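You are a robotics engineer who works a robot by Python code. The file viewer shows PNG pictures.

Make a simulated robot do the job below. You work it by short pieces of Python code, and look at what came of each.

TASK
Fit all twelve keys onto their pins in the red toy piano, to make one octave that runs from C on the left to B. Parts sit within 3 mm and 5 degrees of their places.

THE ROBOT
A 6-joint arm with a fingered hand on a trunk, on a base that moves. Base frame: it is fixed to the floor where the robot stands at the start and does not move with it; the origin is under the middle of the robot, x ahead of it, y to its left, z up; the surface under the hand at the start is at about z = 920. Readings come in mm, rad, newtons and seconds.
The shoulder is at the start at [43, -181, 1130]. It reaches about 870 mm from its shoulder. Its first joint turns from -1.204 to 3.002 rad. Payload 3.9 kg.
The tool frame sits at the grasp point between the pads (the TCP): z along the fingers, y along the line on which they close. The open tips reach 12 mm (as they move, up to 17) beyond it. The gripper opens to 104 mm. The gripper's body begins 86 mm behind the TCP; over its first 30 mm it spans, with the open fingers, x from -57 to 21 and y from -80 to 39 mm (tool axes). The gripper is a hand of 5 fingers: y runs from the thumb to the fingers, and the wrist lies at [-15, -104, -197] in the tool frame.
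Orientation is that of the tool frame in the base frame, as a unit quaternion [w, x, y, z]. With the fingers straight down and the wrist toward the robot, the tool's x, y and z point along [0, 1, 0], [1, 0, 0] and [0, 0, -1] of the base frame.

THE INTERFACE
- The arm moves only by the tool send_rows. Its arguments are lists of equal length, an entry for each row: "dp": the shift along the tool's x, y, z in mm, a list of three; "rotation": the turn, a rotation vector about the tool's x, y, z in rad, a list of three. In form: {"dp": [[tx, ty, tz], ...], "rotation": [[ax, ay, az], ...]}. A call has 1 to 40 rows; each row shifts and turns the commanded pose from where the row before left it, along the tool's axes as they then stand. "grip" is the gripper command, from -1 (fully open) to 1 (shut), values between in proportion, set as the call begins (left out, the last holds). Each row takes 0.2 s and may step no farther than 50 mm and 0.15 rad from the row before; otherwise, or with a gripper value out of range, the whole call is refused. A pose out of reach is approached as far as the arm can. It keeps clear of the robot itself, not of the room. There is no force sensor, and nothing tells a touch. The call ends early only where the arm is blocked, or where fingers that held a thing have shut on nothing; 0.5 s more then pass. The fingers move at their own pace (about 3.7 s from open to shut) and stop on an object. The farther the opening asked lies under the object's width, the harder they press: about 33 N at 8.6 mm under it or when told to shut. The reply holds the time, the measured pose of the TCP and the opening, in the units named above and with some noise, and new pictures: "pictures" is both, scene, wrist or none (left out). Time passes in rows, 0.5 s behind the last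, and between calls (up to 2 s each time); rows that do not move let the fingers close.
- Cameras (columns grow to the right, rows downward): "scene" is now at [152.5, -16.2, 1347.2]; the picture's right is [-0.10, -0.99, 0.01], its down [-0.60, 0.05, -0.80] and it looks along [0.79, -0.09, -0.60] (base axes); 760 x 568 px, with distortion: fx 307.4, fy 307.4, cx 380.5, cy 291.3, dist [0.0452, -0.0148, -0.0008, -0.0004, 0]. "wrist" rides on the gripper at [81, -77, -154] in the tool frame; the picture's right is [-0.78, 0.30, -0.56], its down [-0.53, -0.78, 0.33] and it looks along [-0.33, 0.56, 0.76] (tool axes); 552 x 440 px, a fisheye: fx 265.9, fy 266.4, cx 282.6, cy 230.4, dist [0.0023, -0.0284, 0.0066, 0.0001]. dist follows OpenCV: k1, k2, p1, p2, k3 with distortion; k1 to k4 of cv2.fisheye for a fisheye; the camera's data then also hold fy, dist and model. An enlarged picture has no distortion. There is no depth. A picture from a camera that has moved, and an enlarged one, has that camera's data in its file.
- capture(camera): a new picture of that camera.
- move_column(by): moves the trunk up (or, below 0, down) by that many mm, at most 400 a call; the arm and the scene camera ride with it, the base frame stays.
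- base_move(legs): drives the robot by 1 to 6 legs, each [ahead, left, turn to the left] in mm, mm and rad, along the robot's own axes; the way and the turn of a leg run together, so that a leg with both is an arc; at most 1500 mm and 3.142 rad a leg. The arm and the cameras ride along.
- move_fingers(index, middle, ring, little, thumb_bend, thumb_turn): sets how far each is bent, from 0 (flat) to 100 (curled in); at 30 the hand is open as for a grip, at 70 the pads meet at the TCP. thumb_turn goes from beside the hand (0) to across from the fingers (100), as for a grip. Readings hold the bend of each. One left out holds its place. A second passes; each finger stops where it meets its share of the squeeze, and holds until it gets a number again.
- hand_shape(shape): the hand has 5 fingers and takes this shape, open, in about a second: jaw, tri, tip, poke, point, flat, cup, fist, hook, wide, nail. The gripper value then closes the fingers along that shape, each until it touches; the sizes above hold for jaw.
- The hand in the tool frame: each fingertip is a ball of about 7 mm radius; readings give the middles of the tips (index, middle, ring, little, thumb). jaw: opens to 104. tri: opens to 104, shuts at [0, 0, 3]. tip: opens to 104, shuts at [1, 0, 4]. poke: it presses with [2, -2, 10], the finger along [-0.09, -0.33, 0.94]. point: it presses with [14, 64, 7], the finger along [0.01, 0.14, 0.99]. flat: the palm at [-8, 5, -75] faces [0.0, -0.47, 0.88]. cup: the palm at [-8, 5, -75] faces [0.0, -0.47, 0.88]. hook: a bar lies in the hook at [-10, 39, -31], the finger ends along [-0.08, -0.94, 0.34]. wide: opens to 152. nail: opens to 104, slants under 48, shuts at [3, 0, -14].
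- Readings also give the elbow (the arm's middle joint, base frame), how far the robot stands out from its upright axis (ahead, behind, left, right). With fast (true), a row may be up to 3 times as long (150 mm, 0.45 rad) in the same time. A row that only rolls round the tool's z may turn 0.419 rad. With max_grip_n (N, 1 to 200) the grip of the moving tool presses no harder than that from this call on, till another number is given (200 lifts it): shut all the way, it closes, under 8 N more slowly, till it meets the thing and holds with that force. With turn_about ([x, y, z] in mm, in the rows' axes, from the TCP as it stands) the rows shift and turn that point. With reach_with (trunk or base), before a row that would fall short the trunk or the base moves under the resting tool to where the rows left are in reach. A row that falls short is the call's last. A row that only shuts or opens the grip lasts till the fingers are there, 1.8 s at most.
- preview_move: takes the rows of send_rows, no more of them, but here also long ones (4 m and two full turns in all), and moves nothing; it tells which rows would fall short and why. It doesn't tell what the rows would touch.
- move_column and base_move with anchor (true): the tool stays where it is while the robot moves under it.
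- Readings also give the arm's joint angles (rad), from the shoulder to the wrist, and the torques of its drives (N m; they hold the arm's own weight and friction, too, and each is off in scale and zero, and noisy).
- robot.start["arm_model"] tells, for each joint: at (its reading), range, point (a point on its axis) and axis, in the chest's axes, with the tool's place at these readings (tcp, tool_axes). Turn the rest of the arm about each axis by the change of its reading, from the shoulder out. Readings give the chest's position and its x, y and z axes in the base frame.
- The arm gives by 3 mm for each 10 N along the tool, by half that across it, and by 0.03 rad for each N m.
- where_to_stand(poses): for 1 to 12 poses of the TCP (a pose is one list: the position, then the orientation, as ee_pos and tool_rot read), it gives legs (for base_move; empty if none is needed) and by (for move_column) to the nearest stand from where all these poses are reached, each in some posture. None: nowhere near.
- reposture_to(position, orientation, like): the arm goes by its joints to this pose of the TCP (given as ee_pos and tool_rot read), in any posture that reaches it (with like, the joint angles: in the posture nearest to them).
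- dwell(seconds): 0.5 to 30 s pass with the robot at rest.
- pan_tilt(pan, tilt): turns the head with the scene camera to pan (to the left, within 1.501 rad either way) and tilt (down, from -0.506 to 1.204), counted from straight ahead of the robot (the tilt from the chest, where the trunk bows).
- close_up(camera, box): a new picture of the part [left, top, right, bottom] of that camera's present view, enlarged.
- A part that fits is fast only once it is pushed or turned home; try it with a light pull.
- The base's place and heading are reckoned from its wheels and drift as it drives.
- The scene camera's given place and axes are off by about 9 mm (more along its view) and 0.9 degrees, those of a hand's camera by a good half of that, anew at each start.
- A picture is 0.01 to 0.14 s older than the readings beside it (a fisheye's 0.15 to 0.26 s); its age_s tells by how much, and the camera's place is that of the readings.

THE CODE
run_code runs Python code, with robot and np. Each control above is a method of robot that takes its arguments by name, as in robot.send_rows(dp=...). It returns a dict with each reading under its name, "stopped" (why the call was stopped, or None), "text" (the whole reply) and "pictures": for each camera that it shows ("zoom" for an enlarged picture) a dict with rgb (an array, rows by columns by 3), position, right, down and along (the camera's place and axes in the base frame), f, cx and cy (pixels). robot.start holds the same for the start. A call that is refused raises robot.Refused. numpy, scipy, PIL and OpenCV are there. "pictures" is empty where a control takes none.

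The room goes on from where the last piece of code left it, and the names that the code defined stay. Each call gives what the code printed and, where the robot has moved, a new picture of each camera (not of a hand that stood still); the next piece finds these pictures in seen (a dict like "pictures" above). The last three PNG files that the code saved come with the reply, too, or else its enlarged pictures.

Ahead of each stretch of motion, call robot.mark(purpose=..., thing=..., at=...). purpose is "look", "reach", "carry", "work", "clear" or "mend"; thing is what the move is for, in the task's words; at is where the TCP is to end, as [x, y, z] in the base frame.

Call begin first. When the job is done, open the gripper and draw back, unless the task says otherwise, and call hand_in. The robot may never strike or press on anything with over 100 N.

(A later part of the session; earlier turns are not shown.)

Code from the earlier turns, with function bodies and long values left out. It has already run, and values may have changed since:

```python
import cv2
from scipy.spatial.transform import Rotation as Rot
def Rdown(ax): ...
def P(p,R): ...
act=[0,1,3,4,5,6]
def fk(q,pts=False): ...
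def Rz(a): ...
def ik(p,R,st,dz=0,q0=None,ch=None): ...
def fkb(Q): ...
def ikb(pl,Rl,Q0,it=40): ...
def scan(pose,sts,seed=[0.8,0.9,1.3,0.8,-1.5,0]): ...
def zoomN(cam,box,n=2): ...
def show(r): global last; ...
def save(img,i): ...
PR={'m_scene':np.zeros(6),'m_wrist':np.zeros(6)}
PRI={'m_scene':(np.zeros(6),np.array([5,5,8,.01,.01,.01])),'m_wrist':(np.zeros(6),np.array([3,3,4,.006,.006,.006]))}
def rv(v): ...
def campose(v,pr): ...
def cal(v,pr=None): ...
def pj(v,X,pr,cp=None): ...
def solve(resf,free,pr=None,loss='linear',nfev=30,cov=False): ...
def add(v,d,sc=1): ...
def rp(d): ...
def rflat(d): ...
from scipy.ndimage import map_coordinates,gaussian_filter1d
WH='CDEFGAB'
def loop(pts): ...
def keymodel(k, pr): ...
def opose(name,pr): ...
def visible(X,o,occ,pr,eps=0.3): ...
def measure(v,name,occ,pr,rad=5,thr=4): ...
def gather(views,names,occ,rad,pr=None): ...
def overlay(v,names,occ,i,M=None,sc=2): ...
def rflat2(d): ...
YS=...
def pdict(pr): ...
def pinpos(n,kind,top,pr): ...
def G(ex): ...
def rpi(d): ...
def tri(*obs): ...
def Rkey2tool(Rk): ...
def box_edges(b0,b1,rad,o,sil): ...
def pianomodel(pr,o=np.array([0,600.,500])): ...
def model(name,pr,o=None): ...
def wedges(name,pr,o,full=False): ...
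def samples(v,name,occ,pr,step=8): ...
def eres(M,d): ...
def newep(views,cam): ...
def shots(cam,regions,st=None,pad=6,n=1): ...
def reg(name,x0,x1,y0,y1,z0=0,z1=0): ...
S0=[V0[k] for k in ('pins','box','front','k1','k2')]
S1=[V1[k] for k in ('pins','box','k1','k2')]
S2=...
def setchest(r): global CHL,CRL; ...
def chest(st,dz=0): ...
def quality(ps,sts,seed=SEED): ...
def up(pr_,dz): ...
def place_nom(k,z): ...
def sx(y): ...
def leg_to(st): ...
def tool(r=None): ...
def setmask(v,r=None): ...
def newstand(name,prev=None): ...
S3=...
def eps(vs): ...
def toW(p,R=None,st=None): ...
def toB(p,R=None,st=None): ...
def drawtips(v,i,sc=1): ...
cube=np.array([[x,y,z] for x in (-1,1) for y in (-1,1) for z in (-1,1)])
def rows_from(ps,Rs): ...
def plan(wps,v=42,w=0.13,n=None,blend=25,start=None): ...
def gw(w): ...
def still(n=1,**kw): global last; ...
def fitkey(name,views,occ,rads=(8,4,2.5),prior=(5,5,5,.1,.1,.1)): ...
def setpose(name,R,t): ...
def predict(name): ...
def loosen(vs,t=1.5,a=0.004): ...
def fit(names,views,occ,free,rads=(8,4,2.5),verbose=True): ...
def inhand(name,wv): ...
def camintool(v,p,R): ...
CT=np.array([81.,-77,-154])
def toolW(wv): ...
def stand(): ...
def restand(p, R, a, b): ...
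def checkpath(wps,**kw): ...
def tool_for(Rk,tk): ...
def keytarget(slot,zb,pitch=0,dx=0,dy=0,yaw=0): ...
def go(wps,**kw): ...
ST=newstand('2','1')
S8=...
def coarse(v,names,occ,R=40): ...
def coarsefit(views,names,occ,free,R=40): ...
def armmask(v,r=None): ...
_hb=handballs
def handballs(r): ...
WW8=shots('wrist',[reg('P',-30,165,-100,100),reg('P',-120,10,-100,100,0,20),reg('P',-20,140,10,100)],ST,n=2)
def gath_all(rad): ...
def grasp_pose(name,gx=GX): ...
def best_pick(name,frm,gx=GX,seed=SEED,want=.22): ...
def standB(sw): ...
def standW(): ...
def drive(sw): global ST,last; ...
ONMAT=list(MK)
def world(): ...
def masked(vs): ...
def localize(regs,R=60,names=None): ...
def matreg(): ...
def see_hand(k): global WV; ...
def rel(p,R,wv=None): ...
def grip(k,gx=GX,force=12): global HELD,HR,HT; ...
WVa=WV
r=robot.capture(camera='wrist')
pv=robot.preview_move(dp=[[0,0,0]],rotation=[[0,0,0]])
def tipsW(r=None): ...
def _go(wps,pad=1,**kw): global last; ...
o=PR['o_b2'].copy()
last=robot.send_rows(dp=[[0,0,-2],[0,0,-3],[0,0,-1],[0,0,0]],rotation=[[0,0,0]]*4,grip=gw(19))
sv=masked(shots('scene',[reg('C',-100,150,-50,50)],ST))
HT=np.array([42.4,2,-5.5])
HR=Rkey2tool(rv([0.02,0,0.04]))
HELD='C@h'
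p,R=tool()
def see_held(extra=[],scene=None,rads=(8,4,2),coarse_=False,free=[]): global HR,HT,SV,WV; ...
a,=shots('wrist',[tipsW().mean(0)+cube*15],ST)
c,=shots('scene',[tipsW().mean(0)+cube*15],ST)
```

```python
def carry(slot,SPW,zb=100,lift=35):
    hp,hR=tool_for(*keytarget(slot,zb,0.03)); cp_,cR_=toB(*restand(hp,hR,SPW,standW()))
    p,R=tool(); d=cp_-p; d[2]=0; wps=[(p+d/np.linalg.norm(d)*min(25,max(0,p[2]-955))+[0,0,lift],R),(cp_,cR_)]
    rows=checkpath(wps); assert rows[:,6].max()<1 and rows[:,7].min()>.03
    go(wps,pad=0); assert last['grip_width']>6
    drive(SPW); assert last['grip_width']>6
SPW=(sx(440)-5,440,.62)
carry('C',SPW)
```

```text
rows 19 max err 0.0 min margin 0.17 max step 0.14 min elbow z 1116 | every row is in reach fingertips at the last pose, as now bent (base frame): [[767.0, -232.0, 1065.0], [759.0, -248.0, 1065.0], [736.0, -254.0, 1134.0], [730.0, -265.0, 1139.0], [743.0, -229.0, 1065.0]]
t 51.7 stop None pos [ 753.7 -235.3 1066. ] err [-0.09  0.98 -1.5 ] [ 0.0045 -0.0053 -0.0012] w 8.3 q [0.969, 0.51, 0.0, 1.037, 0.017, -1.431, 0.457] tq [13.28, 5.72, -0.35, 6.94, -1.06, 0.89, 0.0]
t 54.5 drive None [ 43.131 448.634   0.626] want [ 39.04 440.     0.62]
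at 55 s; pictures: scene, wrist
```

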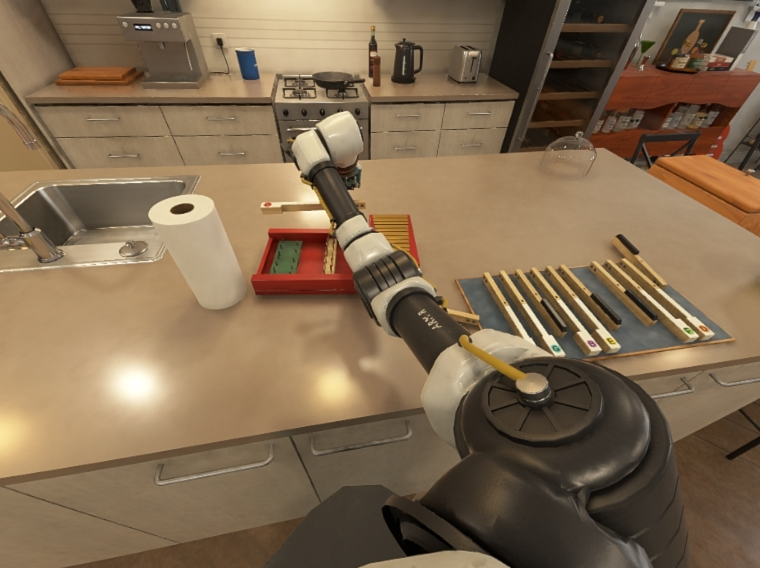

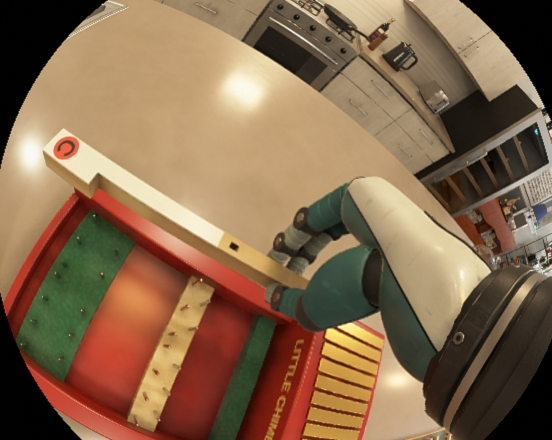

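```python
def handballs(r):
    B=_hb(r)[:-9]; cp=np.array(r['chest position']); cR=np.array(r['chest axes']).T
    pp,R,ps,ax=fkb(np.array(r['joint angles'])[act][None]); ps=ps[0]@cR.T+cp; ax=ax[0]@cR.T; p,R=tool(r)
    ch=[ps[1],ps[2],ps[3],ps[3]+205*ax[3],ps[4],p+R@[-15,-60,-150]]; rs=[70,65,50,45,48,38]
    B=np.r_[B,[np.r_[a+(b-a)*f,ra+(rb-ra)*f] for a,b,ra,rb in zip(ch,ch[1:],rs,rs[1:]) for f in np.linspace(0,1,8)],[np.r_[p+R@CT,25]]]; B[:,:3]=toW(B[:,:3]); return B
def report(slot,k=None):
    k=k or HELD; RP,tP=opose('P',PR); Rk,tk=opose(k,PR); Rr=RP.T@Rk; tr=RP.T@(tk-tP); h=PR['kd'][0]
    b=pinpos(slot,'b',0,PR); f=pinpos(slot,'f',0,PR)*[1,1,0]; e=Rot.from_matrix(Rr).as_euler('ZYX')
    hb=tr+Rr@[0,0,-h]-b; fb=tr+Rr@[f[0]-b[0],0,-h]-f
    print('>>',k,'on',slot,'hole bottom',hb.round(2),'front slot',fb.round(2),'yaw,pitch,roll',e.round(4)); return hb,fb,e
vs=localize([reg('P',-30,165,-100,100)],names=['P'])
def see_place(slot,**kw):
    y=YS[slot]
    see_held(extra=[reg('P',-25,20,y-15,min(y+90,105),0,25),reg('P',70,145,y-15,min(y+80,105),-8,10),reg('P',-150,0,y,min(y+100,105),0,30)],scene=[np.r_[reg('P',-40,165,-100,100),toolW_pred()]],**kw)
    return report(slot)
def toolW_pred():
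    predict(HELD); return reg(HELD,-50,150,-10,10)
see_place('C',rads=(12,8,4,2))
overlay(SV[0],[HELD,'P'],[HELD,'P'],1); overlay(WV[2],[HELD,'P'],[HELD,'P'],2); overlay(WV[3],[HELD,'P'],[HELD,'P'],3)
```

```text
shift [-17  -1] 0.72; 
s45:P 387/0.16/0.99;
  st_4 [-7.7954  2.0087 -0.0144] sd [0.3773 0.4129 0.0005]
  e_s45 [-0.0006  0.0001  0.0064 -0.     -0.     -0.    ] sd [0.1    0.1    0.0939 0.0003 0.0002 0.0003]
s47:P 331/0.14/0.99; s47:C@h 106/0.06/1.00;
  e_s47 [ 0.0211  0.0012 -0.0011 -0.      0.      0.    ] sd [0.0941 0.092  0.0944 0.0002 0.0001 0.0002]
  e_w46 [ 0.  0. -0.  0.  0. -0.] sd [2.    2.    2.    0.003 0.003 0.003]
  o_C@h [ 860.623   384.014  1071.4356    1.4108    0.0252   -0.0022] sd [2.1969 0.3233 1.2323 0.011  0.0063 0.0065]
in hand: hole [42.9725 -1.4143 -2.3358] rot [ 0.0175 -0.0337 -0.0102] top at tcp [ 0.03 -0.96 -3.78]
[[9.2, 10.1, 4.0], [-7.2, 10.1, 3.6], [-25.4, -4.3, -65.5], [-37.5, -6.0, -70.7], [-0.2, -12.0, 2.8]]
>> C@h on C hole bottom [ 3.73 -1.18 98.02] front slot [ 3.62  2.98 94.87] yaw,pitch,roll [ 0.0328  0.0248 -0.0025]
at 55 s; pictures: z1.png, z2.png, z3.png
```

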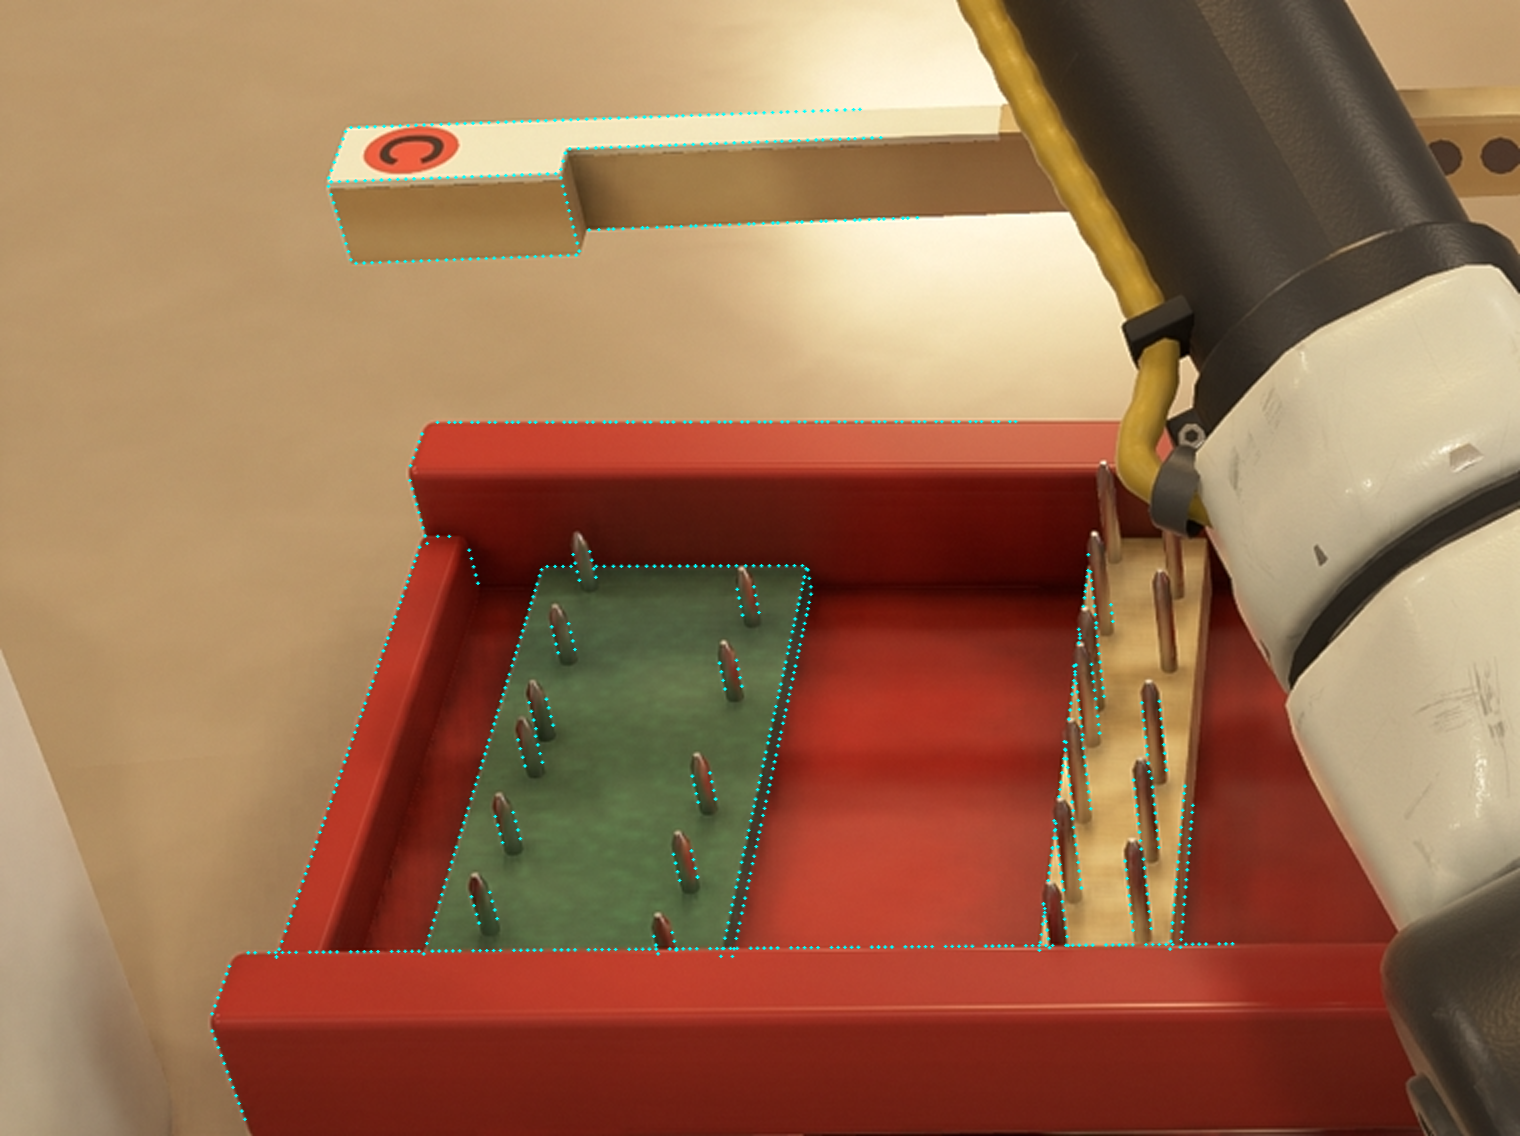

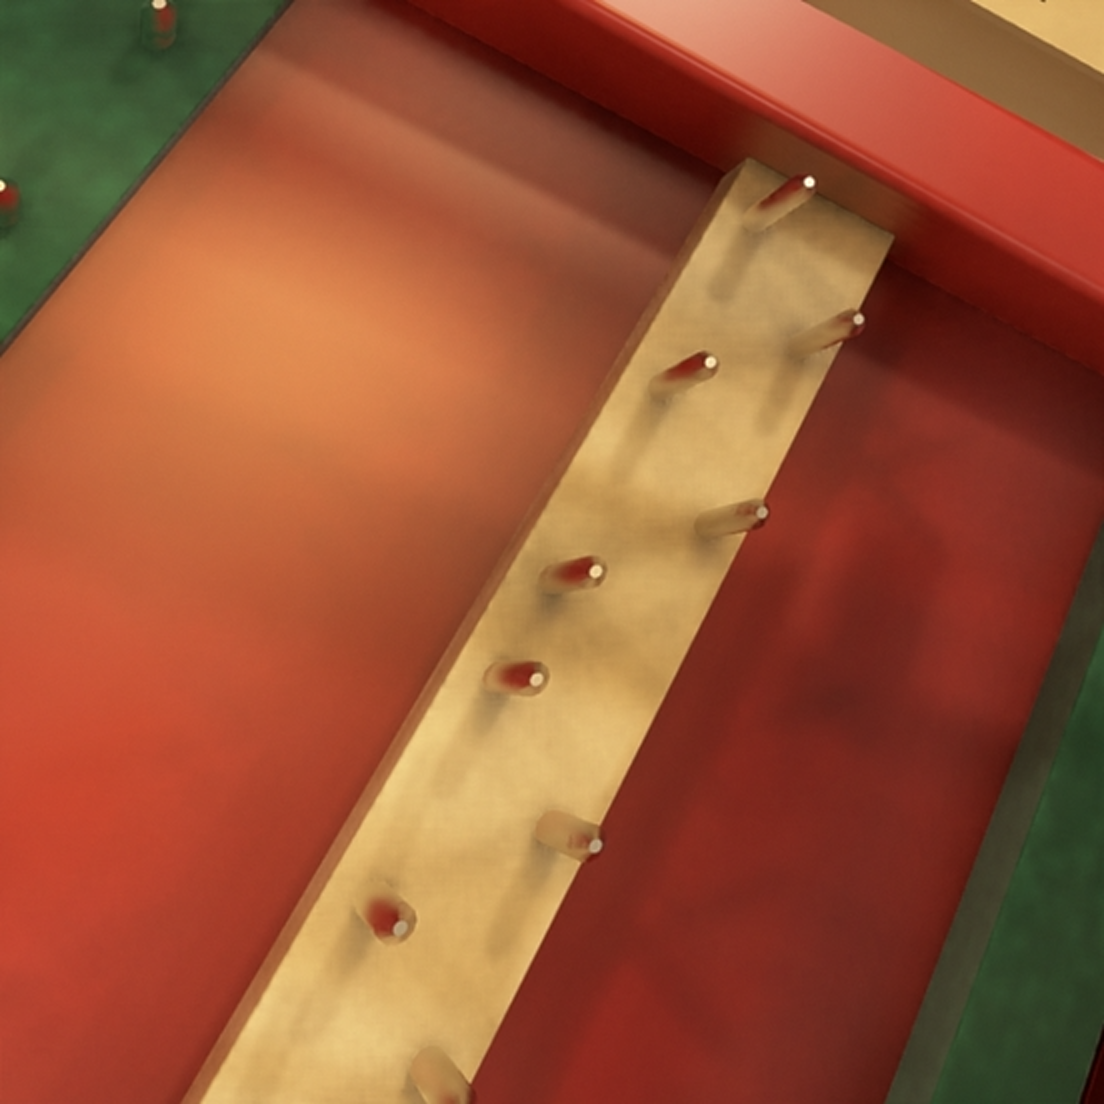

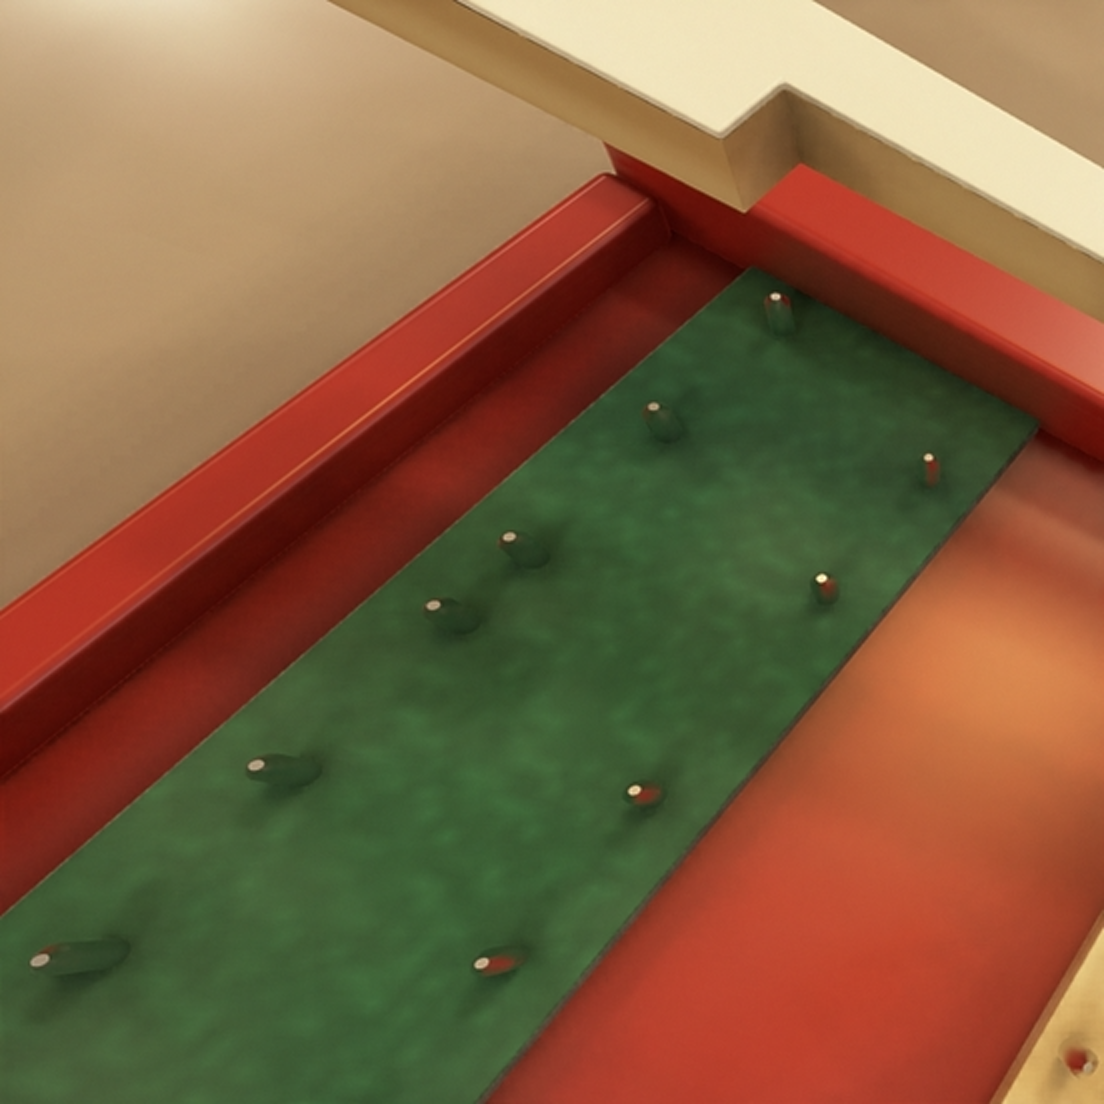

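```python
def setmask(v,r=None):
    B=handballs(last if r is None else r); R,t=campose(v,PR); H,W=v['rgb'].shape[:2]
    if v['cam']=='wrist': B=B[:72]
    uu,vv=np.meshgrid(np.arange(0,W,4),np.arange(0,H,4)); d=np.stack([(uu-v['cx'])/v['f'],(vv-v['cy'])/v['f'],np.ones(uu.shape)],-1); d/=np.linalg.norm(d,axis=-1)[...,None]
    c=(B[:,:3]-t)@R; al=d@c.T; m=((np.sum(c*c,1)-al**2<B[:,3]**2)&(al>0)).any(-1)
    v['mask']=cv2.resize(m.astype(np.uint8),(W,H),interpolation=cv2.INTER_NEAREST)>0
_pm=pianomodel
def pianomodel(pr,o=np.array([0,600.,500])):
    E,B,use=_pm(pr,o); T=np.array([pinpos(n,k,1,pr) for n in YS for k in 'bf'])
    X=np.stack([np.stack([T,T+[1,0,0]],1),np.stack([T,T+[0,1,0]],1)],1).reshape(-1,2,3)
    return np.r_[E,X],B,np.r_[use,np.zeros(48,bool)]
_measure=measure
def measure(v,name,occ,pr,rad=5,thr=4):
    idx,u=_measure(v,name,occ,pr,rad,thr)
    if name!='P' or v['cam']!='wrist' or np.linalg.norm(v['position']-pr['o_P'][:3])>450: return idx,u
    ok=idx>=48; idx=list(idx[ok]); u=list(u[ok]); cp=campose(v,pr); E=wedges('P',pr,cp[1]); n0=len(E)-48; T=E[n0::2,0]
    vis=visible(T+[0,0,.3],cp[1],occ,pr,eps=-0.2); U=pj(v,T,pr,cp); dep=(T-cp[1])@cp[0][:,2]; H,W=v['rgb'].shape[:2]; bl=v['rgb'][...,2].astype(np.float32)
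    for j in np.where(vis&(dep>20))[0]:
        x,y=U[j]; rp_=0.8*v['f']/dep[j]; m=int(rad+4*rp_+3)
        if rp_<1.5 or not(m<x<W-m-1 and m<y<H-m-1) or (v.get('mask') is not None and v['mask'][int(y),int(x)]): continue
        x0,y0=int(x)-m,int(y)-m; pa=bl[y0:y0+2*m+1,x0:x0+2*m+1]; g=cv2.GaussianBlur(pa,(0,0),.8); gx=cv2.Sobel(g,-1,1,0)/8; gy=cv2.Sobel(g,-1,0,1)/8
        th=np.linspace(0,2*np.pi,20,endpoint=False); ring=pj(v,T[j]+.8*np.c_[np.cos(th),np.sin(th),0*th],pr,cp)-U[j]; nn=ring/np.linalg.norm(ring,axis=1)[:,None]
        o=np.arange(-rad,rad+.01,.25); C=np.stack(np.meshgrid(o,o),-1).reshape(-1,2)+[x-x0,y-y0]; Q=C[:,None]+ring[None]
        sc=-(map_coordinates(gx,[Q[...,1],Q[...,0]],order=1)*nn[:,0]+map_coordinates(gy,[Q[...,1],Q[...,0]],order=1)*nn[:,1]); sc=(np.sign(sc)*np.sqrt(np.abs(sc))).mean(1)
        if sc.max()>2.6:
            w=np.exp((sc-sc.max())/.03); c=(C*w[:,None]).sum(0)/w.sum(); idx+=[n0+2*j,n0+2*j+1]*5; u+=[c]*10
    return np.array(idx,int),np.array(u).reshape(-1,2)
HT=np.array([41.1,-.2,-5.4]); HR=Rkey2tool(rv([.0235,-.0436,.02]))
see_place('C',rads=(12,8,4,2))
for v in WV: 
    M=gather([v],['P'],['P',HELD],2.5)
    if M: e=eres(M,PR); print(v['f'],(M[0][2]>=120).sum()//10,e[M[0][2]>=120].reshape(-1,10)[:,:2].round(1).tolist())
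overlay(WV[0],[HELD,'P'],[HELD,'P'],1); overlay(WV[2],[HELD,'P'],[HELD,'P'],2); overlay(WV[3],[HELD,'P'],[HELD,'P'],3)
```

```text
w48:P 182/0.33/0.71; w48:C@h 162/0.25/0.99; w48:P 175/0.39/0.70; w48:C@h 174/0.18/0.94; w48:P 257/0.50/0.68; w48:P 287/0.21/0.63; w48:C@h 111/0.17/1.00; w48:P 245/0.45/0.55; s49:P 330/0.15/0.99; s49:C@h 95/0.13/0.98;
  e_s49 [ 0.0271  0.0032 -0.0096 -0.0001  0.      0.    ] sd [0.094  0.092  0.0941 0.0002 0.0001 0.0002]
  e_w48 [-0.3662  3.1984 -0.7779 -0.0044  0.0034 -0.0008] sd [0.362  0.2908 0.08   0.001  0.0012 0.0003]
  o_C@h [ 860.7113  385.9299 1071.6078    1.4123    0.0261    0.0019] sd [0.2138 0.1359 0.206  0.0009 0.0016 0.0021]
in hand: hole [42.5742 -0.3432 -3.3091] rot [ 0.0188 -0.0298 -0.0123] top at tcp [ 0.02  0.19 -4.57]
[[9.2, 10.1, 4.0], [-7.2, 10.1, 3.6], [-25.4, -4.3, -65.5], [-37.5, -6.0, -70.7], [-0.2, -12.0, 2.8]]
>> C@h on C hole bottom [ 5.61 -0.82 98.19] front slot [ 5.49  3.53 94.92] yaw,pitch,roll [0.0342 0.0257 0.0016]
677.1 5 [[149.3, 383.3], [198.3, 421.9], [250.0, 382.6], [305.8, 421.0], [365.5, 382.3]]
391.6 4 [[255.6, 495.2], [295.1, 572.7], [338.6, 493.9], [383.1, 493.7]]
804.7 8 [[-117.8, 375.6], [-61.1, 432.9], [-1.2, 374.6], [63.9, 431.6], [134.7, 375.1], [207.2, 373.0], [283.2, 430.2], [364.8, 371.5]]
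530.9 10 [[-55.9, 349.8], [-12.7, 479.6], [34.4, 348.3], [84.8, 480.3], [138.3, 348.4], [193.2, 346.8], [251.8, 478.6], [312.1, 345.1], [378.2, 477.1], [447.8, 344.3]]
579.2 11 [[-104.2, 218.4], [-64.4, 259.2], [-22.3, 217.5], [23.3, 259.7], [72.2, 216.4], [123.9, 216.4], [177.6, 257.8], [235.2, 215.3], [296.6, 256.4], [362.8, 214.1], [433.4, 255.0]]
at 55 s; pictures: z1.png, z2.png, z3.png
```

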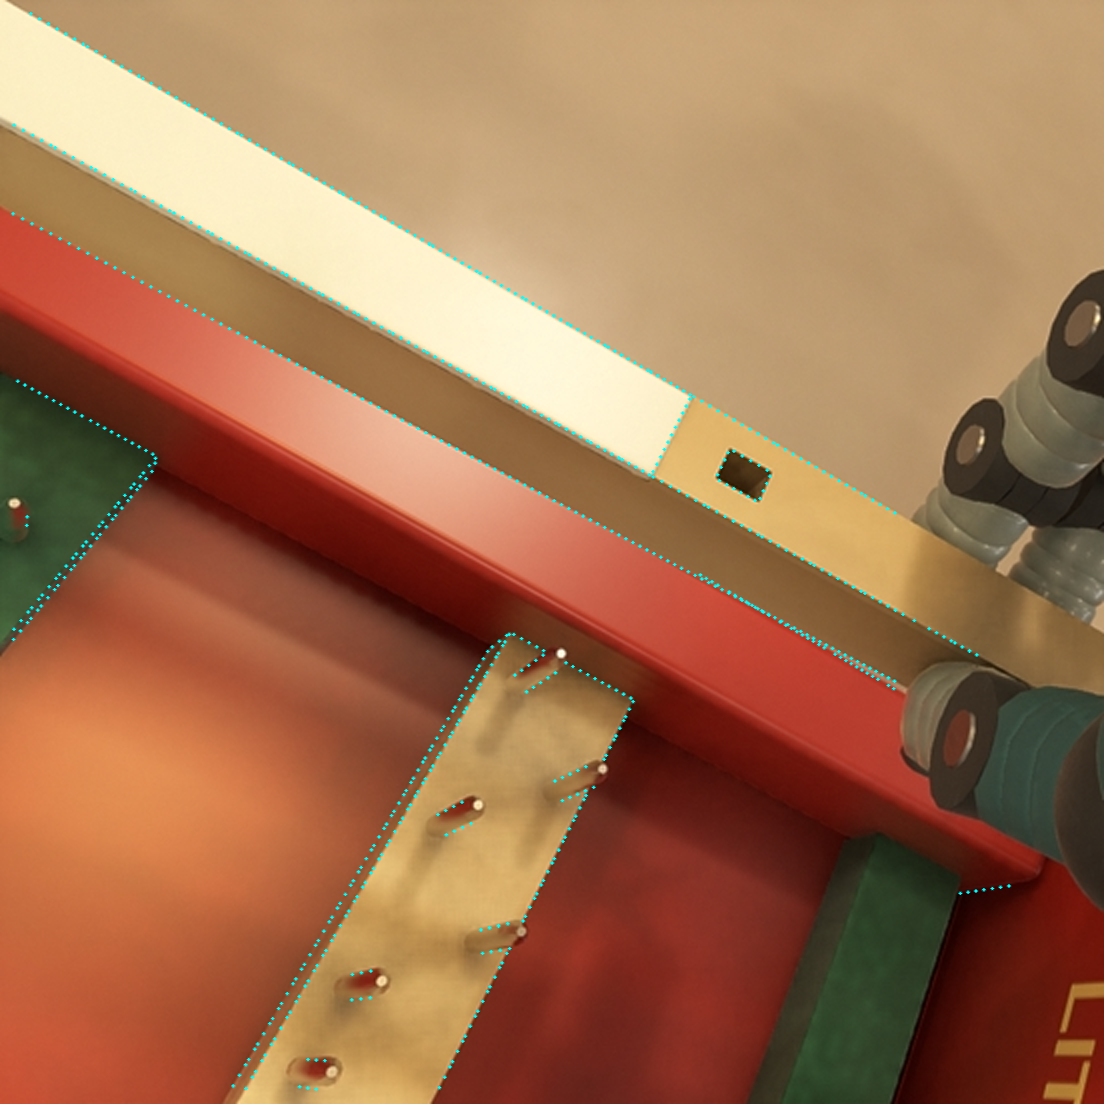

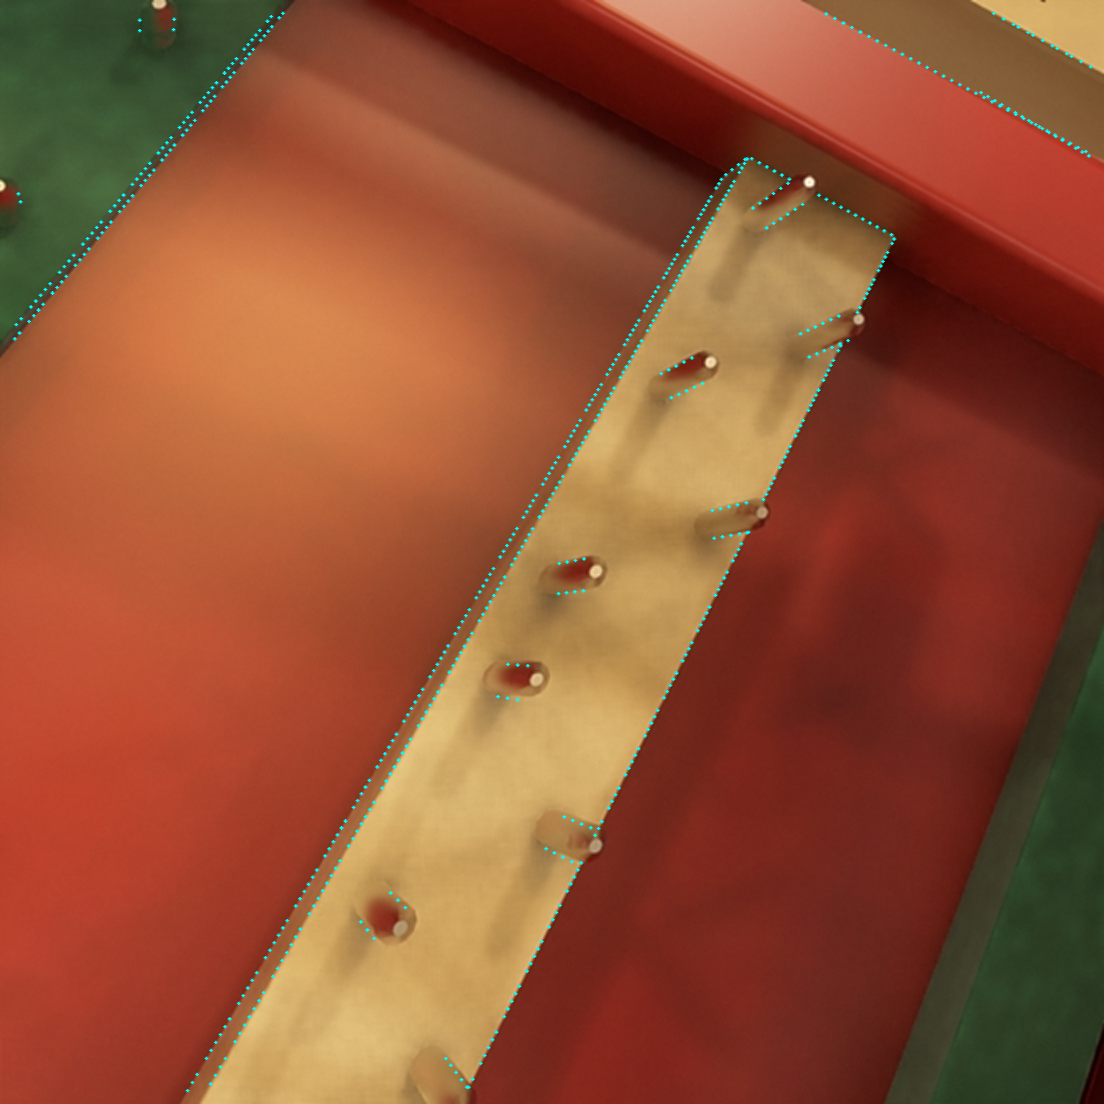

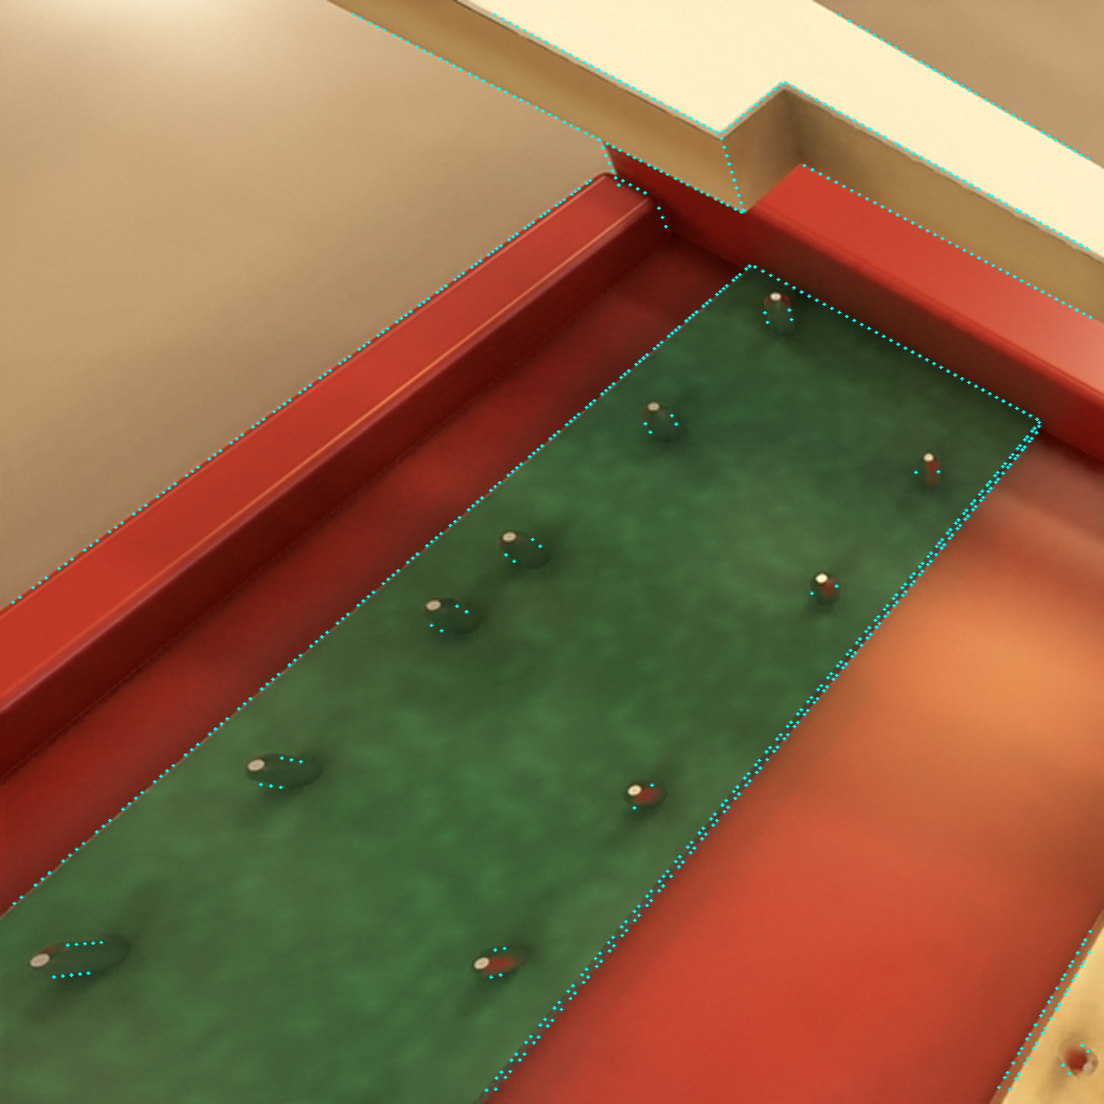

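```python
def measure(v,name,occ,pr,rad=5,thr=4):
    idx,u=_measure(v,name,occ,pr,rad,thr)
    if name!='P' or v['cam']!='wrist' or np.linalg.norm(v['position']-pr['o_P'][:3])>450: return idx,u
    ok=idx>=48; idx=list(idx[ok]); u=list(u[ok]); cp=campose(v,pr); E=wedges('P',pr,cp[1]); n0=len(E)-48; T=E[n0::2,0]
    vis=visible(T+[0,0,.3],cp[1],occ,pr,eps=-0.2); U=pj(v,T,pr,cp); dep=(T-cp[1])@cp[0][:,2]; H,W=v['rgb'].shape[:2]; bl=v['rgb'][...,2].astype(np.float32)
    for j in np.where(vis&(dep>20))[0]:
        x,y=U[j]; rp_=0.8*v['f']/dep[j]; m=int(rad+4*rp_+3)
        if rp_<1.5 or not(m<x<W-m-1 and m<y<H-m-1) or (v.get('mask') is not None and v['mask'][int(y),int(x)]): continue
        x0,y0=int(x)-m,int(y)-m; pa=bl[y0:y0+2*m+1,x0:x0+2*m+1]; g=cv2.GaussianBlur(pa,(0,0),.8); gx=cv2.Sobel(g,-1,1,0)/8; gy=cv2.Sobel(g,-1,0,1)/8
        th=np.linspace(0,2*np.pi,20,endpoint=False); ring=pj(v,T[j]+.8*np.c_[np.cos(th),np.sin(th),0*th],pr,cp)-U[j]; nn=ring/np.linalg.norm(ring,axis=1)[:,None]
        o=np.arange(-rad,rad+.01,.25 if rad<5 else .5); C=np.stack(np.meshgrid(o,o),-1).reshape(-1,2)+[x-x0,y-y0]; Q=C[:,None]+ring[None]
        sc=-(map_coordinates(gx,[Q[...,1],Q[...,0]],order=1)*nn[:,0]+map_coordinates(gy,[Q[...,1],Q[...,0]],order=1)*nn[:,1]); sc=(np.sign(sc)*np.sqrt(np.abs(sc))).mean(1)
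        if sc.max()>2.6:
            w=np.exp((sc-sc.max())/.03); c=(C*w[:,None]).sum(0)/w.sum()+[x0,y0]; idx+=[n0+2*j,n0+2*j+1]*5; u+=[c]*10
    return np.array(idx,int),np.array(u).reshape(-1,2)
PRI['pd']=(PR['pd'].copy(),np.array([.1,.1,.1,.5,.5]+[.3]*16+[.0005,.05])); PRI['pr']=(PR['pr'].copy(),np.array([.3,.3]))
M=gather(WV+SV,['P',HELD],['P',HELD],2.5)+gather(S8+WW8+S3+S2+S1+S0,['P'],['P'],2.5)
solve(lambda d:eres(M,d),eps(WV+SV+WW8)+['o_'+HELD,'pd','pr','st_4','st_2'],loss=.7,nfev=10); print(PR['pd'],PR['pr'],PR['e_'+WV[0]['ep']])
HT,HR=inhand(HELD,WV); report('C')
for v in WV: 
    M=gather([v],['P'],['P',HELD],2.5)
    if M: e=eres(M,PR); print(v['f'],(M[0][2]>=120).sum()//10,e[M[0][2]>=120].reshape(-1,10)[:,:2].round(1).tolist())
a,=shots('wrist',[tipsW().mean(0)+cube*15],ST); save(a['rgb'],1)
```

```text
[ -15.9964  126.9848   85.9925   28.2615    8.2343   -7.777   -15.459    76.0279  139.8754  -21.9882    5.9488   84.3087  106.9576   20.1899  167.0589
 -114.0582 -227.9719   66.4683  -30.0344    2.7147  155.5267    1.0006    1.9478] [3.3284 4.3747] [-1.5635  3.1005 -0.7176 -0.0043  0.0007 -0.0009]
in hand: hole [42.5663 -0.369  -3.3676] rot [ 0.0189 -0.0301 -0.0122] top at tcp [ 0.02  0.16 -4.64]
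>> C@h on C hole bottom [ 5.5  -0.22 98.51] front slot [ 5.39  4.12 95.27] yaw,pitch,roll [ 0.0342  0.0255 -0.001 ]
677.1 5 [[0.4, 0.2], [0.2, -0.0], [-0.1, 0.3], [-0.4, 0.0], [-0.6, 0.2]]
391.6 4 [[0.0, 0.2], [-0.3, 0.2], [-0.2, 0.1], [0.5, 0.0]]
804.7 8 [[0.6, -0.1], [0.2, -0.3], [-0.1, -0.0], [-0.5, -0.3], [-0.9, -0.0], [0.5, -0.1], [0.4, -0.2], [0.3, -0.2]]
530.9 10 [[0.3, -0.0], [0.1, 0.0], [-0.1, -0.1], [-0.3, -0.0], [-0.5, -0.1], [0.5, -0.2], [0.5, -0.0], [0.4, -0.3], [0.2, -0.1], [0.1, -0.2]]
579.2 11 [[0.4, 0.2], [0.3, 0.1], [-0.1, 0.2], [-0.3, 0.2], [-0.6, 0.3], [0.6, 0.3], [0.4, 0.0], [0.4, 0.3], [0.1, 0.0], [0.1, 0.3], [-0.4, 0.0]]
at 55 s; pictures: z1.png
```

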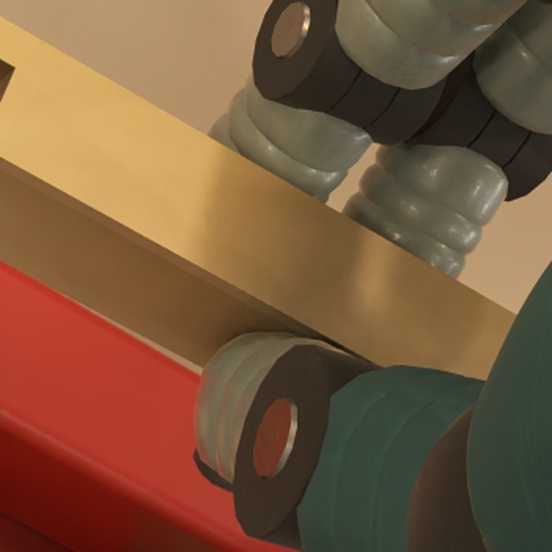

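```python
YS0=dict(YS); PR['dy']=np.zeros(12); PRI['dy']=(np.zeros(12),np.full(12,.3)); YI={n:i for i,n in enumerate(YS)}
def pinpos(n,kind,top,pr):
    g=pr['pd']; b='#' in n
    x=(g[0] if b else 0) if kind=='b' else (g[2] if b else g[1])
    z=(g[3] if top else 0) if kind=='b' else (g[4] if top else g[5])
    return np.array([x,YS[n]+pr['dy'][YI[n]],z])
M=gather(WV+SV,['P',HELD],['P',HELD],2.5)+gather(S8+WW8+S3+S2+S1+S0,['P'],['P'],2.5)
solve(lambda d:eres(M,d),eps(WV+SV+WW8)+['o_'+HELD,'pd','dy','st_4','st_2'],loss=.7,nfev=10); print(PR['dy'])
def wristonly(slot,apply=False):
    keep={k:PR[k].copy() for k in eps(WV)+['o_'+HELD]}
    fit(world()+[HELD],WV,world()+[HELD],list(keep),rads=(3,2),verbose=False); print('wrist only:'); inhand(HELD,WV); out=report(slot)
    if not apply: PR.update(keep)
    return out
report('C'); wristonly('C',True); HT,HR=inhand(HELD,WV)
def movekey(*tg,n=None,pad=2,**kw):
    return go([rel(*tool_for(*t)) for t in tg],n=n,pad=pad,**kw)
movekey(keytarget('C',70,.045),keytarget('C',33.5,.06),n=6,blend=10)
see_place('C'); wristonly('C')
overlay(SV[0],[HELD,'P'],[HELD,'P'],1,sc=1)
```

```text
[-0.1824 -0.0427  0.0085  0.0985  0.1206 -0.1358 -0.087  -0.031  -0.0017  0.0381  0.0796  0.0804]
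>> C@h on C hole bottom [ 5.53 -0.13 98.49] front slot [ 5.41  4.2  95.23] yaw,pitch,roll [ 0.0342  0.0257 -0.0005]
wrist only:
in hand: hole [42.658  -0.3544 -3.3374] rot [ 0.0191 -0.0313 -0.0117] top at tcp [ 0.02  0.16 -4.67]
>> C@h on C hole bottom [ 5.61 -0.12 98.48] front slot [ 5.49  4.16 95.04] yaw,pitch,roll [ 0.0337  0.0271 -0.0006]
in hand: hole [42.658  -0.3544 -3.3374] rot [ 0.0191 -0.0313 -0.0117] top at tcp [ 0.02  0.16 -4.67]
t 56.2 stop None pos [ 853.6  347.7 1003.3] err [-0.72 -0.83 -0.26] [-0.0012 -0.0064  0.0006] w 8.8 q [0.873, 0.485, 0.0, 0.988, -0.031, -1.321, 0.524] tq [12.94, 6.44, -0.3, 6.7, -1.24, 0.92, -0.02]
w51:P 220/0.10/0.99; w51:C@h 163/0.19/1.00; w51:P 237/0.16/0.98; w51:C@h 159/0.12/0.98; w51:P 254/0.12/0.98; w51:C@h 93/0.15/1.00; w51:P 234/0.36/0.91; w51:C@h 68/0.18/1.00; w51:P 212/0.10/0.99; w51:C@h 38/0.11/1.00; s52:P 303/0.15/0.98; s52:C@h 112/0.14/0.96;
  e_s52 [-0.0239 -0.013   0.0231 -0.0001 -0.0001 -0.0002] sd [0.0934 0.0915 0.0942 0.0002 0.0001 0.0002]
  e_w51 [-1.1605  1.6178 -0.7715 -0.0013  0.0003 -0.0016] sd [0.1208 0.0886 0.0396 0.0004 0.0006 0.0003]
  o_C@h [ 860.0821  379.975  1005.3016    1.3623    0.0725    0.0101] sd [0.1087 0.0903 0.2163 0.0011 0.0019 0.0019]
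in hand: hole [42.6643  0.732  -2.3879] rot [ 0.0278 -0.0428  0.0042] top at tcp [ 0.04  0.58 -4.21]
[[9.2, 10.1, 4.0], [-8.8, 10.8, 4.2], [-25.4, -4.3, -65.5], [-37.5, -6.0, -70.7], [0.1, -12.2, 1.7]]
>> C@h on C hole bottom [-1.25 -1.02 31.93] front slot [-1.6  -3.02 22.78] yaw,pitch,roll [-0.0158  0.0721  0.0098]
wrist only:
in hand: hole [42.7512  0.3153 -3.2595] rot [ 0.026  -0.0473  0.0065] top at tcp [ 0.05  0.06 -5.28]
>> C@h on C hole bottom [-1.23 -0.62 32.83] front slot [-1.62 -2.93 23.12] yaw,pitch,roll [-0.0182  0.0765  0.0079]
at 56 s; pictures: scene, wrist, z1.png
```

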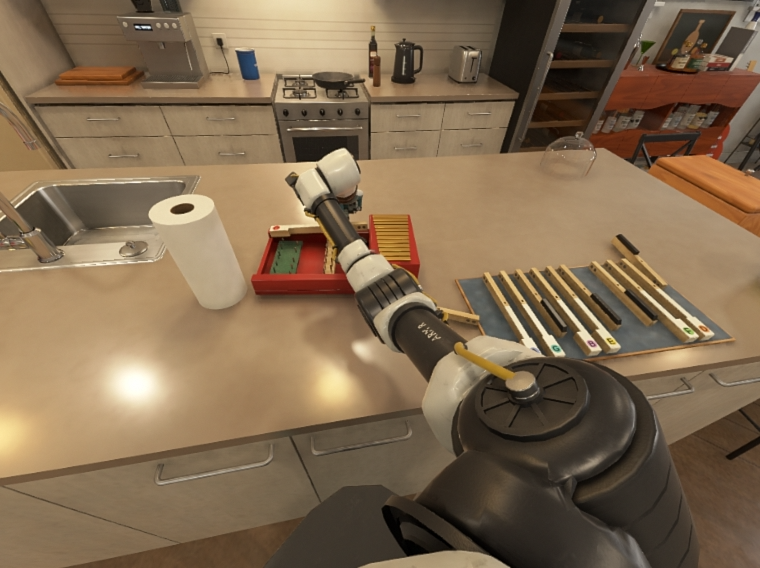

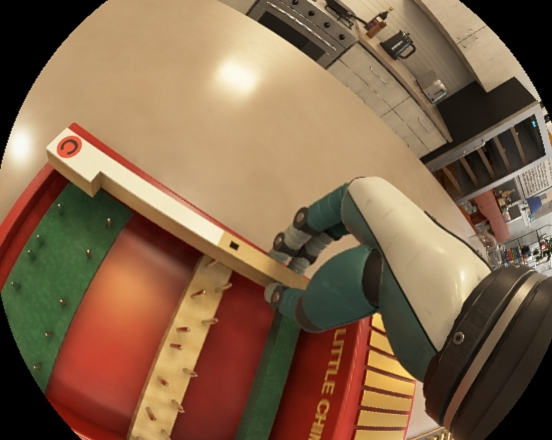

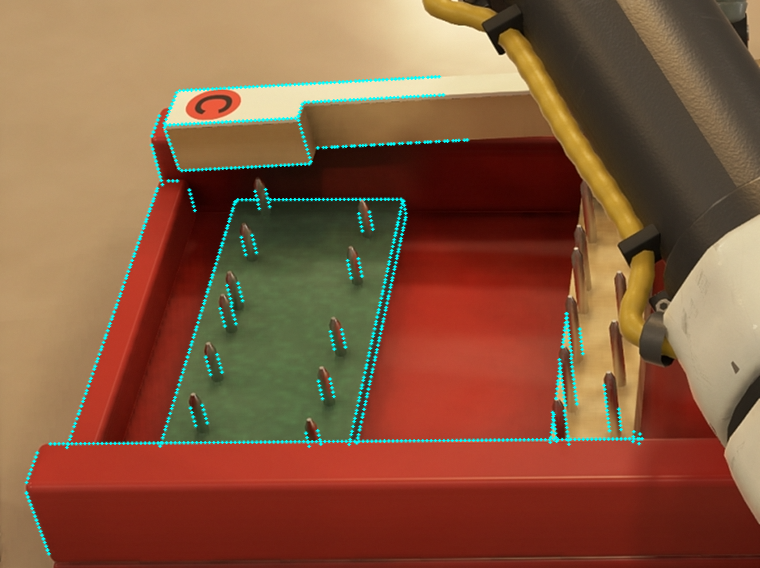

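```python
see_place('C'); wristonly('C'); print(WV[0]['position'])
```

```text
w53:P 219/0.10/0.99; w53:C@h 164/0.20/1.00; w53:P 229/0.13/0.97; w53:C@h 167/0.10/0.97; w53:P 254/0.11/0.98; w53:C@h 93/0.16/1.00; w53:P 235/0.37/0.91; w53:C@h 68/0.18/1.00; w53:P 212/0.11/0.99; w53:C@h 38/0.12/1.00; s54:P 296/0.13/0.98; s54:C@h 110/0.15/0.97;
  e_s54 [-0.0468 -0.0264  0.0271 -0.0002 -0.0001 -0.0002] sd [0.0937 0.0915 0.0943 0.0002 0.0001 0.0002]
  e_w53 [-1.1633  1.6017 -0.7449 -0.0011  0.0003 -0.0016] sd [0.1208 0.0887 0.0399 0.0004 0.0006 0.0003]
  o_C@h [ 860.1156  379.9602 1005.2519    1.3624    0.0723    0.0105] sd [0.11   0.0912 0.2192 0.0011 0.0019 0.0019]
in hand: hole [42.6597  0.7658 -2.3147] rot [ 0.0282 -0.0427  0.0041] top at tcp [ 0.04  0.62 -4.14]
[[9.2, 10.1, 4.0], [-8.8, 10.8, 4.2], [-25.4, -4.3, -65.5], [-37.5, -6.0, -70.7], [0.1, -12.2, 1.7]]
>> C@h on C hole bottom [-1.26 -1.05 31.88] front slot [-1.6  -3.04 22.75] yaw,pitch,roll [-0.0157  0.0719  0.0102]
wrist only:
in hand: hole [42.7442  0.3536 -3.177 ] rot [ 0.0265 -0.0468  0.0063] top at tcp [ 0.05  0.11 -5.18]
>> C@h on C hole bottom [-1.23 -0.65 32.77] front slot [-1.61 -2.93 23.13] yaw,pitch,roll [-0.018   0.076   0.0083]
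[ 792.5  445.9 1155.1]
at 56 s; pictures: 290_zoom.png, 291_zoom.png, 293_zoom.png
```

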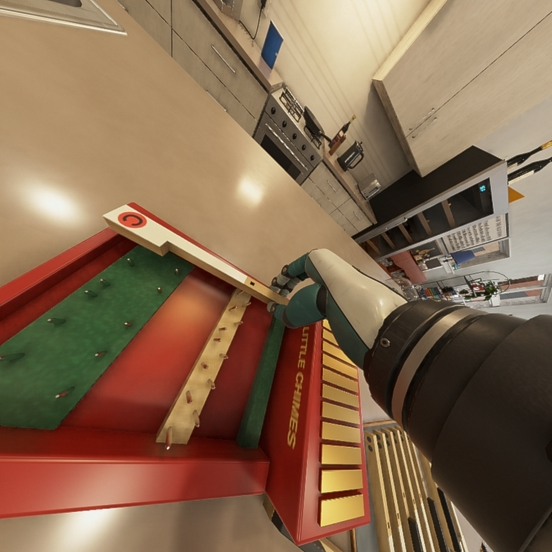

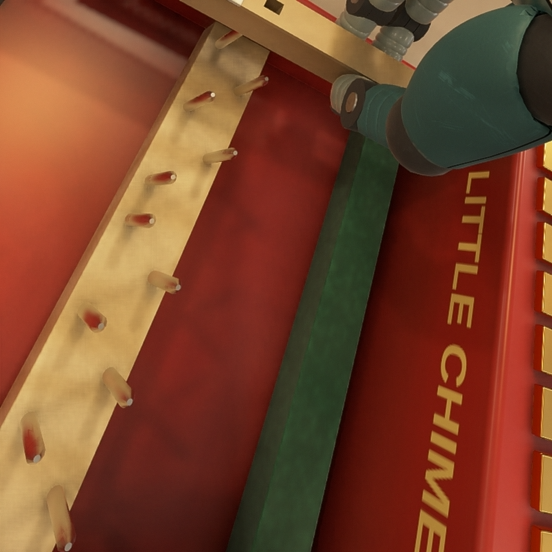

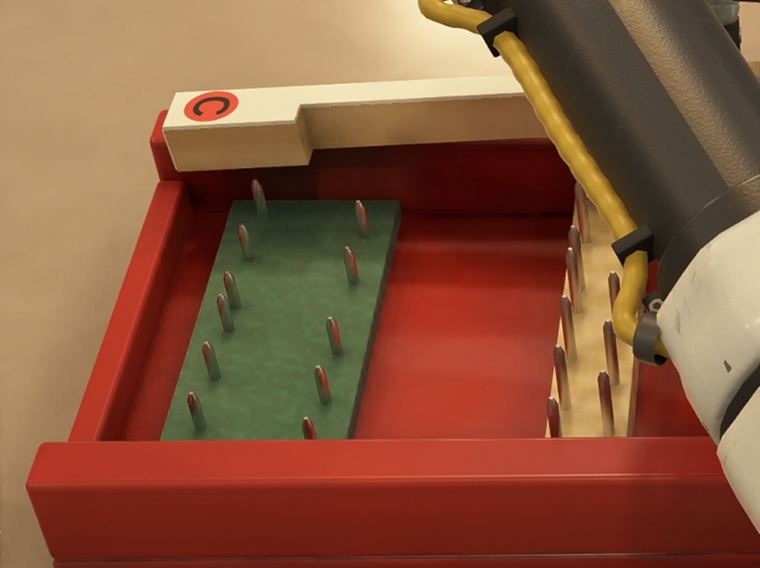

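```python
def see_place(slot,**kw):
    global HT,HR
    y=YS[slot]
    with contextlib.redirect_stdout(io.StringIO()) as f:
        see_held(extra=[reg('P',-25,20,y-15,min(y+90,105),0,25),reg('P',70,140,y-10,min(y+48,105),-8,10),reg('P',-150,0,y,min(y+100,105),0,30)],scene=[np.r_[reg('P',-40,165,-100,100),toolW_pred()]],**kw)
    print(f.getvalue().split('\n')[0]); report(slot); out=wristonly(slot,True)
    with contextlib.redirect_stdout(io.StringIO()): HT,HR=inhand(HELD,WV)
    print(last['fingertips'][:2],last['fingertips'][4]); return out
import contextlib,io
wristonly('C',True); HT,HR=inhand(HELD,WV)
movekey(keytarget('C',31,.07),n=3,pad=2)
see_place('C'); save(WV[0]['rgb'],1)
```

```text
wrist only:
in hand: hole [42.7442  0.3536 -3.177 ] rot [ 0.0265 -0.0468  0.0063] top at tcp [ 0.05  0.11 -5.18]
>> C@h on C hole bottom [-1.23 -0.65 32.77] front slot [-1.61 -2.93 23.13] yaw,pitch,roll [-0.018   0.076   0.0083]
in hand: hole [42.7442  0.3536 -3.177 ] rot [ 0.0265 -0.0468  0.0063] top at tcp [ 0.05  0.11 -5.18]
t 57.3 stop None pos [ 854.5  349.8 1002.6] err [0.73 0.99 1.31] [ 0.0038  0.0029 -0.    ] w 9.3 q [0.864, 0.49, 0.0, 0.997, -0.014, -1.309, 0.513] tq [12.53, 6.12, -0.21, 6.86, -1.34, 1.07, 0.01]
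w55:P 226/0.13/0.99; w55:C@h 63/0.93/0.54; w55:P 224/0.09/0.99; w55:P 253/0.10/1.00; w55:C@h 66/0.87/0.58; w55:P 249/0.17/0.99; w55:P 212/0.10/1.00; w55:C@h 26/0.77/0.65; s56:P 308/0.13/0.97; s56:C@h 99/0.36/0.98;
>> C@h on C hole bottom [ 0.21 -0.97 31.75] front slot [ 0.08  1.75 26.73] yaw,pitch,roll [0.0214 0.0396 0.0231]
wrist only:
in hand: hole [42.8452  0.7024 -4.9048] rot [ 0.071  -0.0439 -0.001 ] top at tcp [ 0.04  0.81 -6.78]
>> C@h on C hole bottom [ 0.01  0.12 33.19] front slot [-0.27  1.02 24.92] yaw,pitch,roll [0.007  0.0652 0.0468]
[[8.3, 9.6, 4.3], [-9.2, 10.2, 2.9]] [0.1, -12.2, 1.7]
at 57 s; pictures: scene, wrist, z1.png
```

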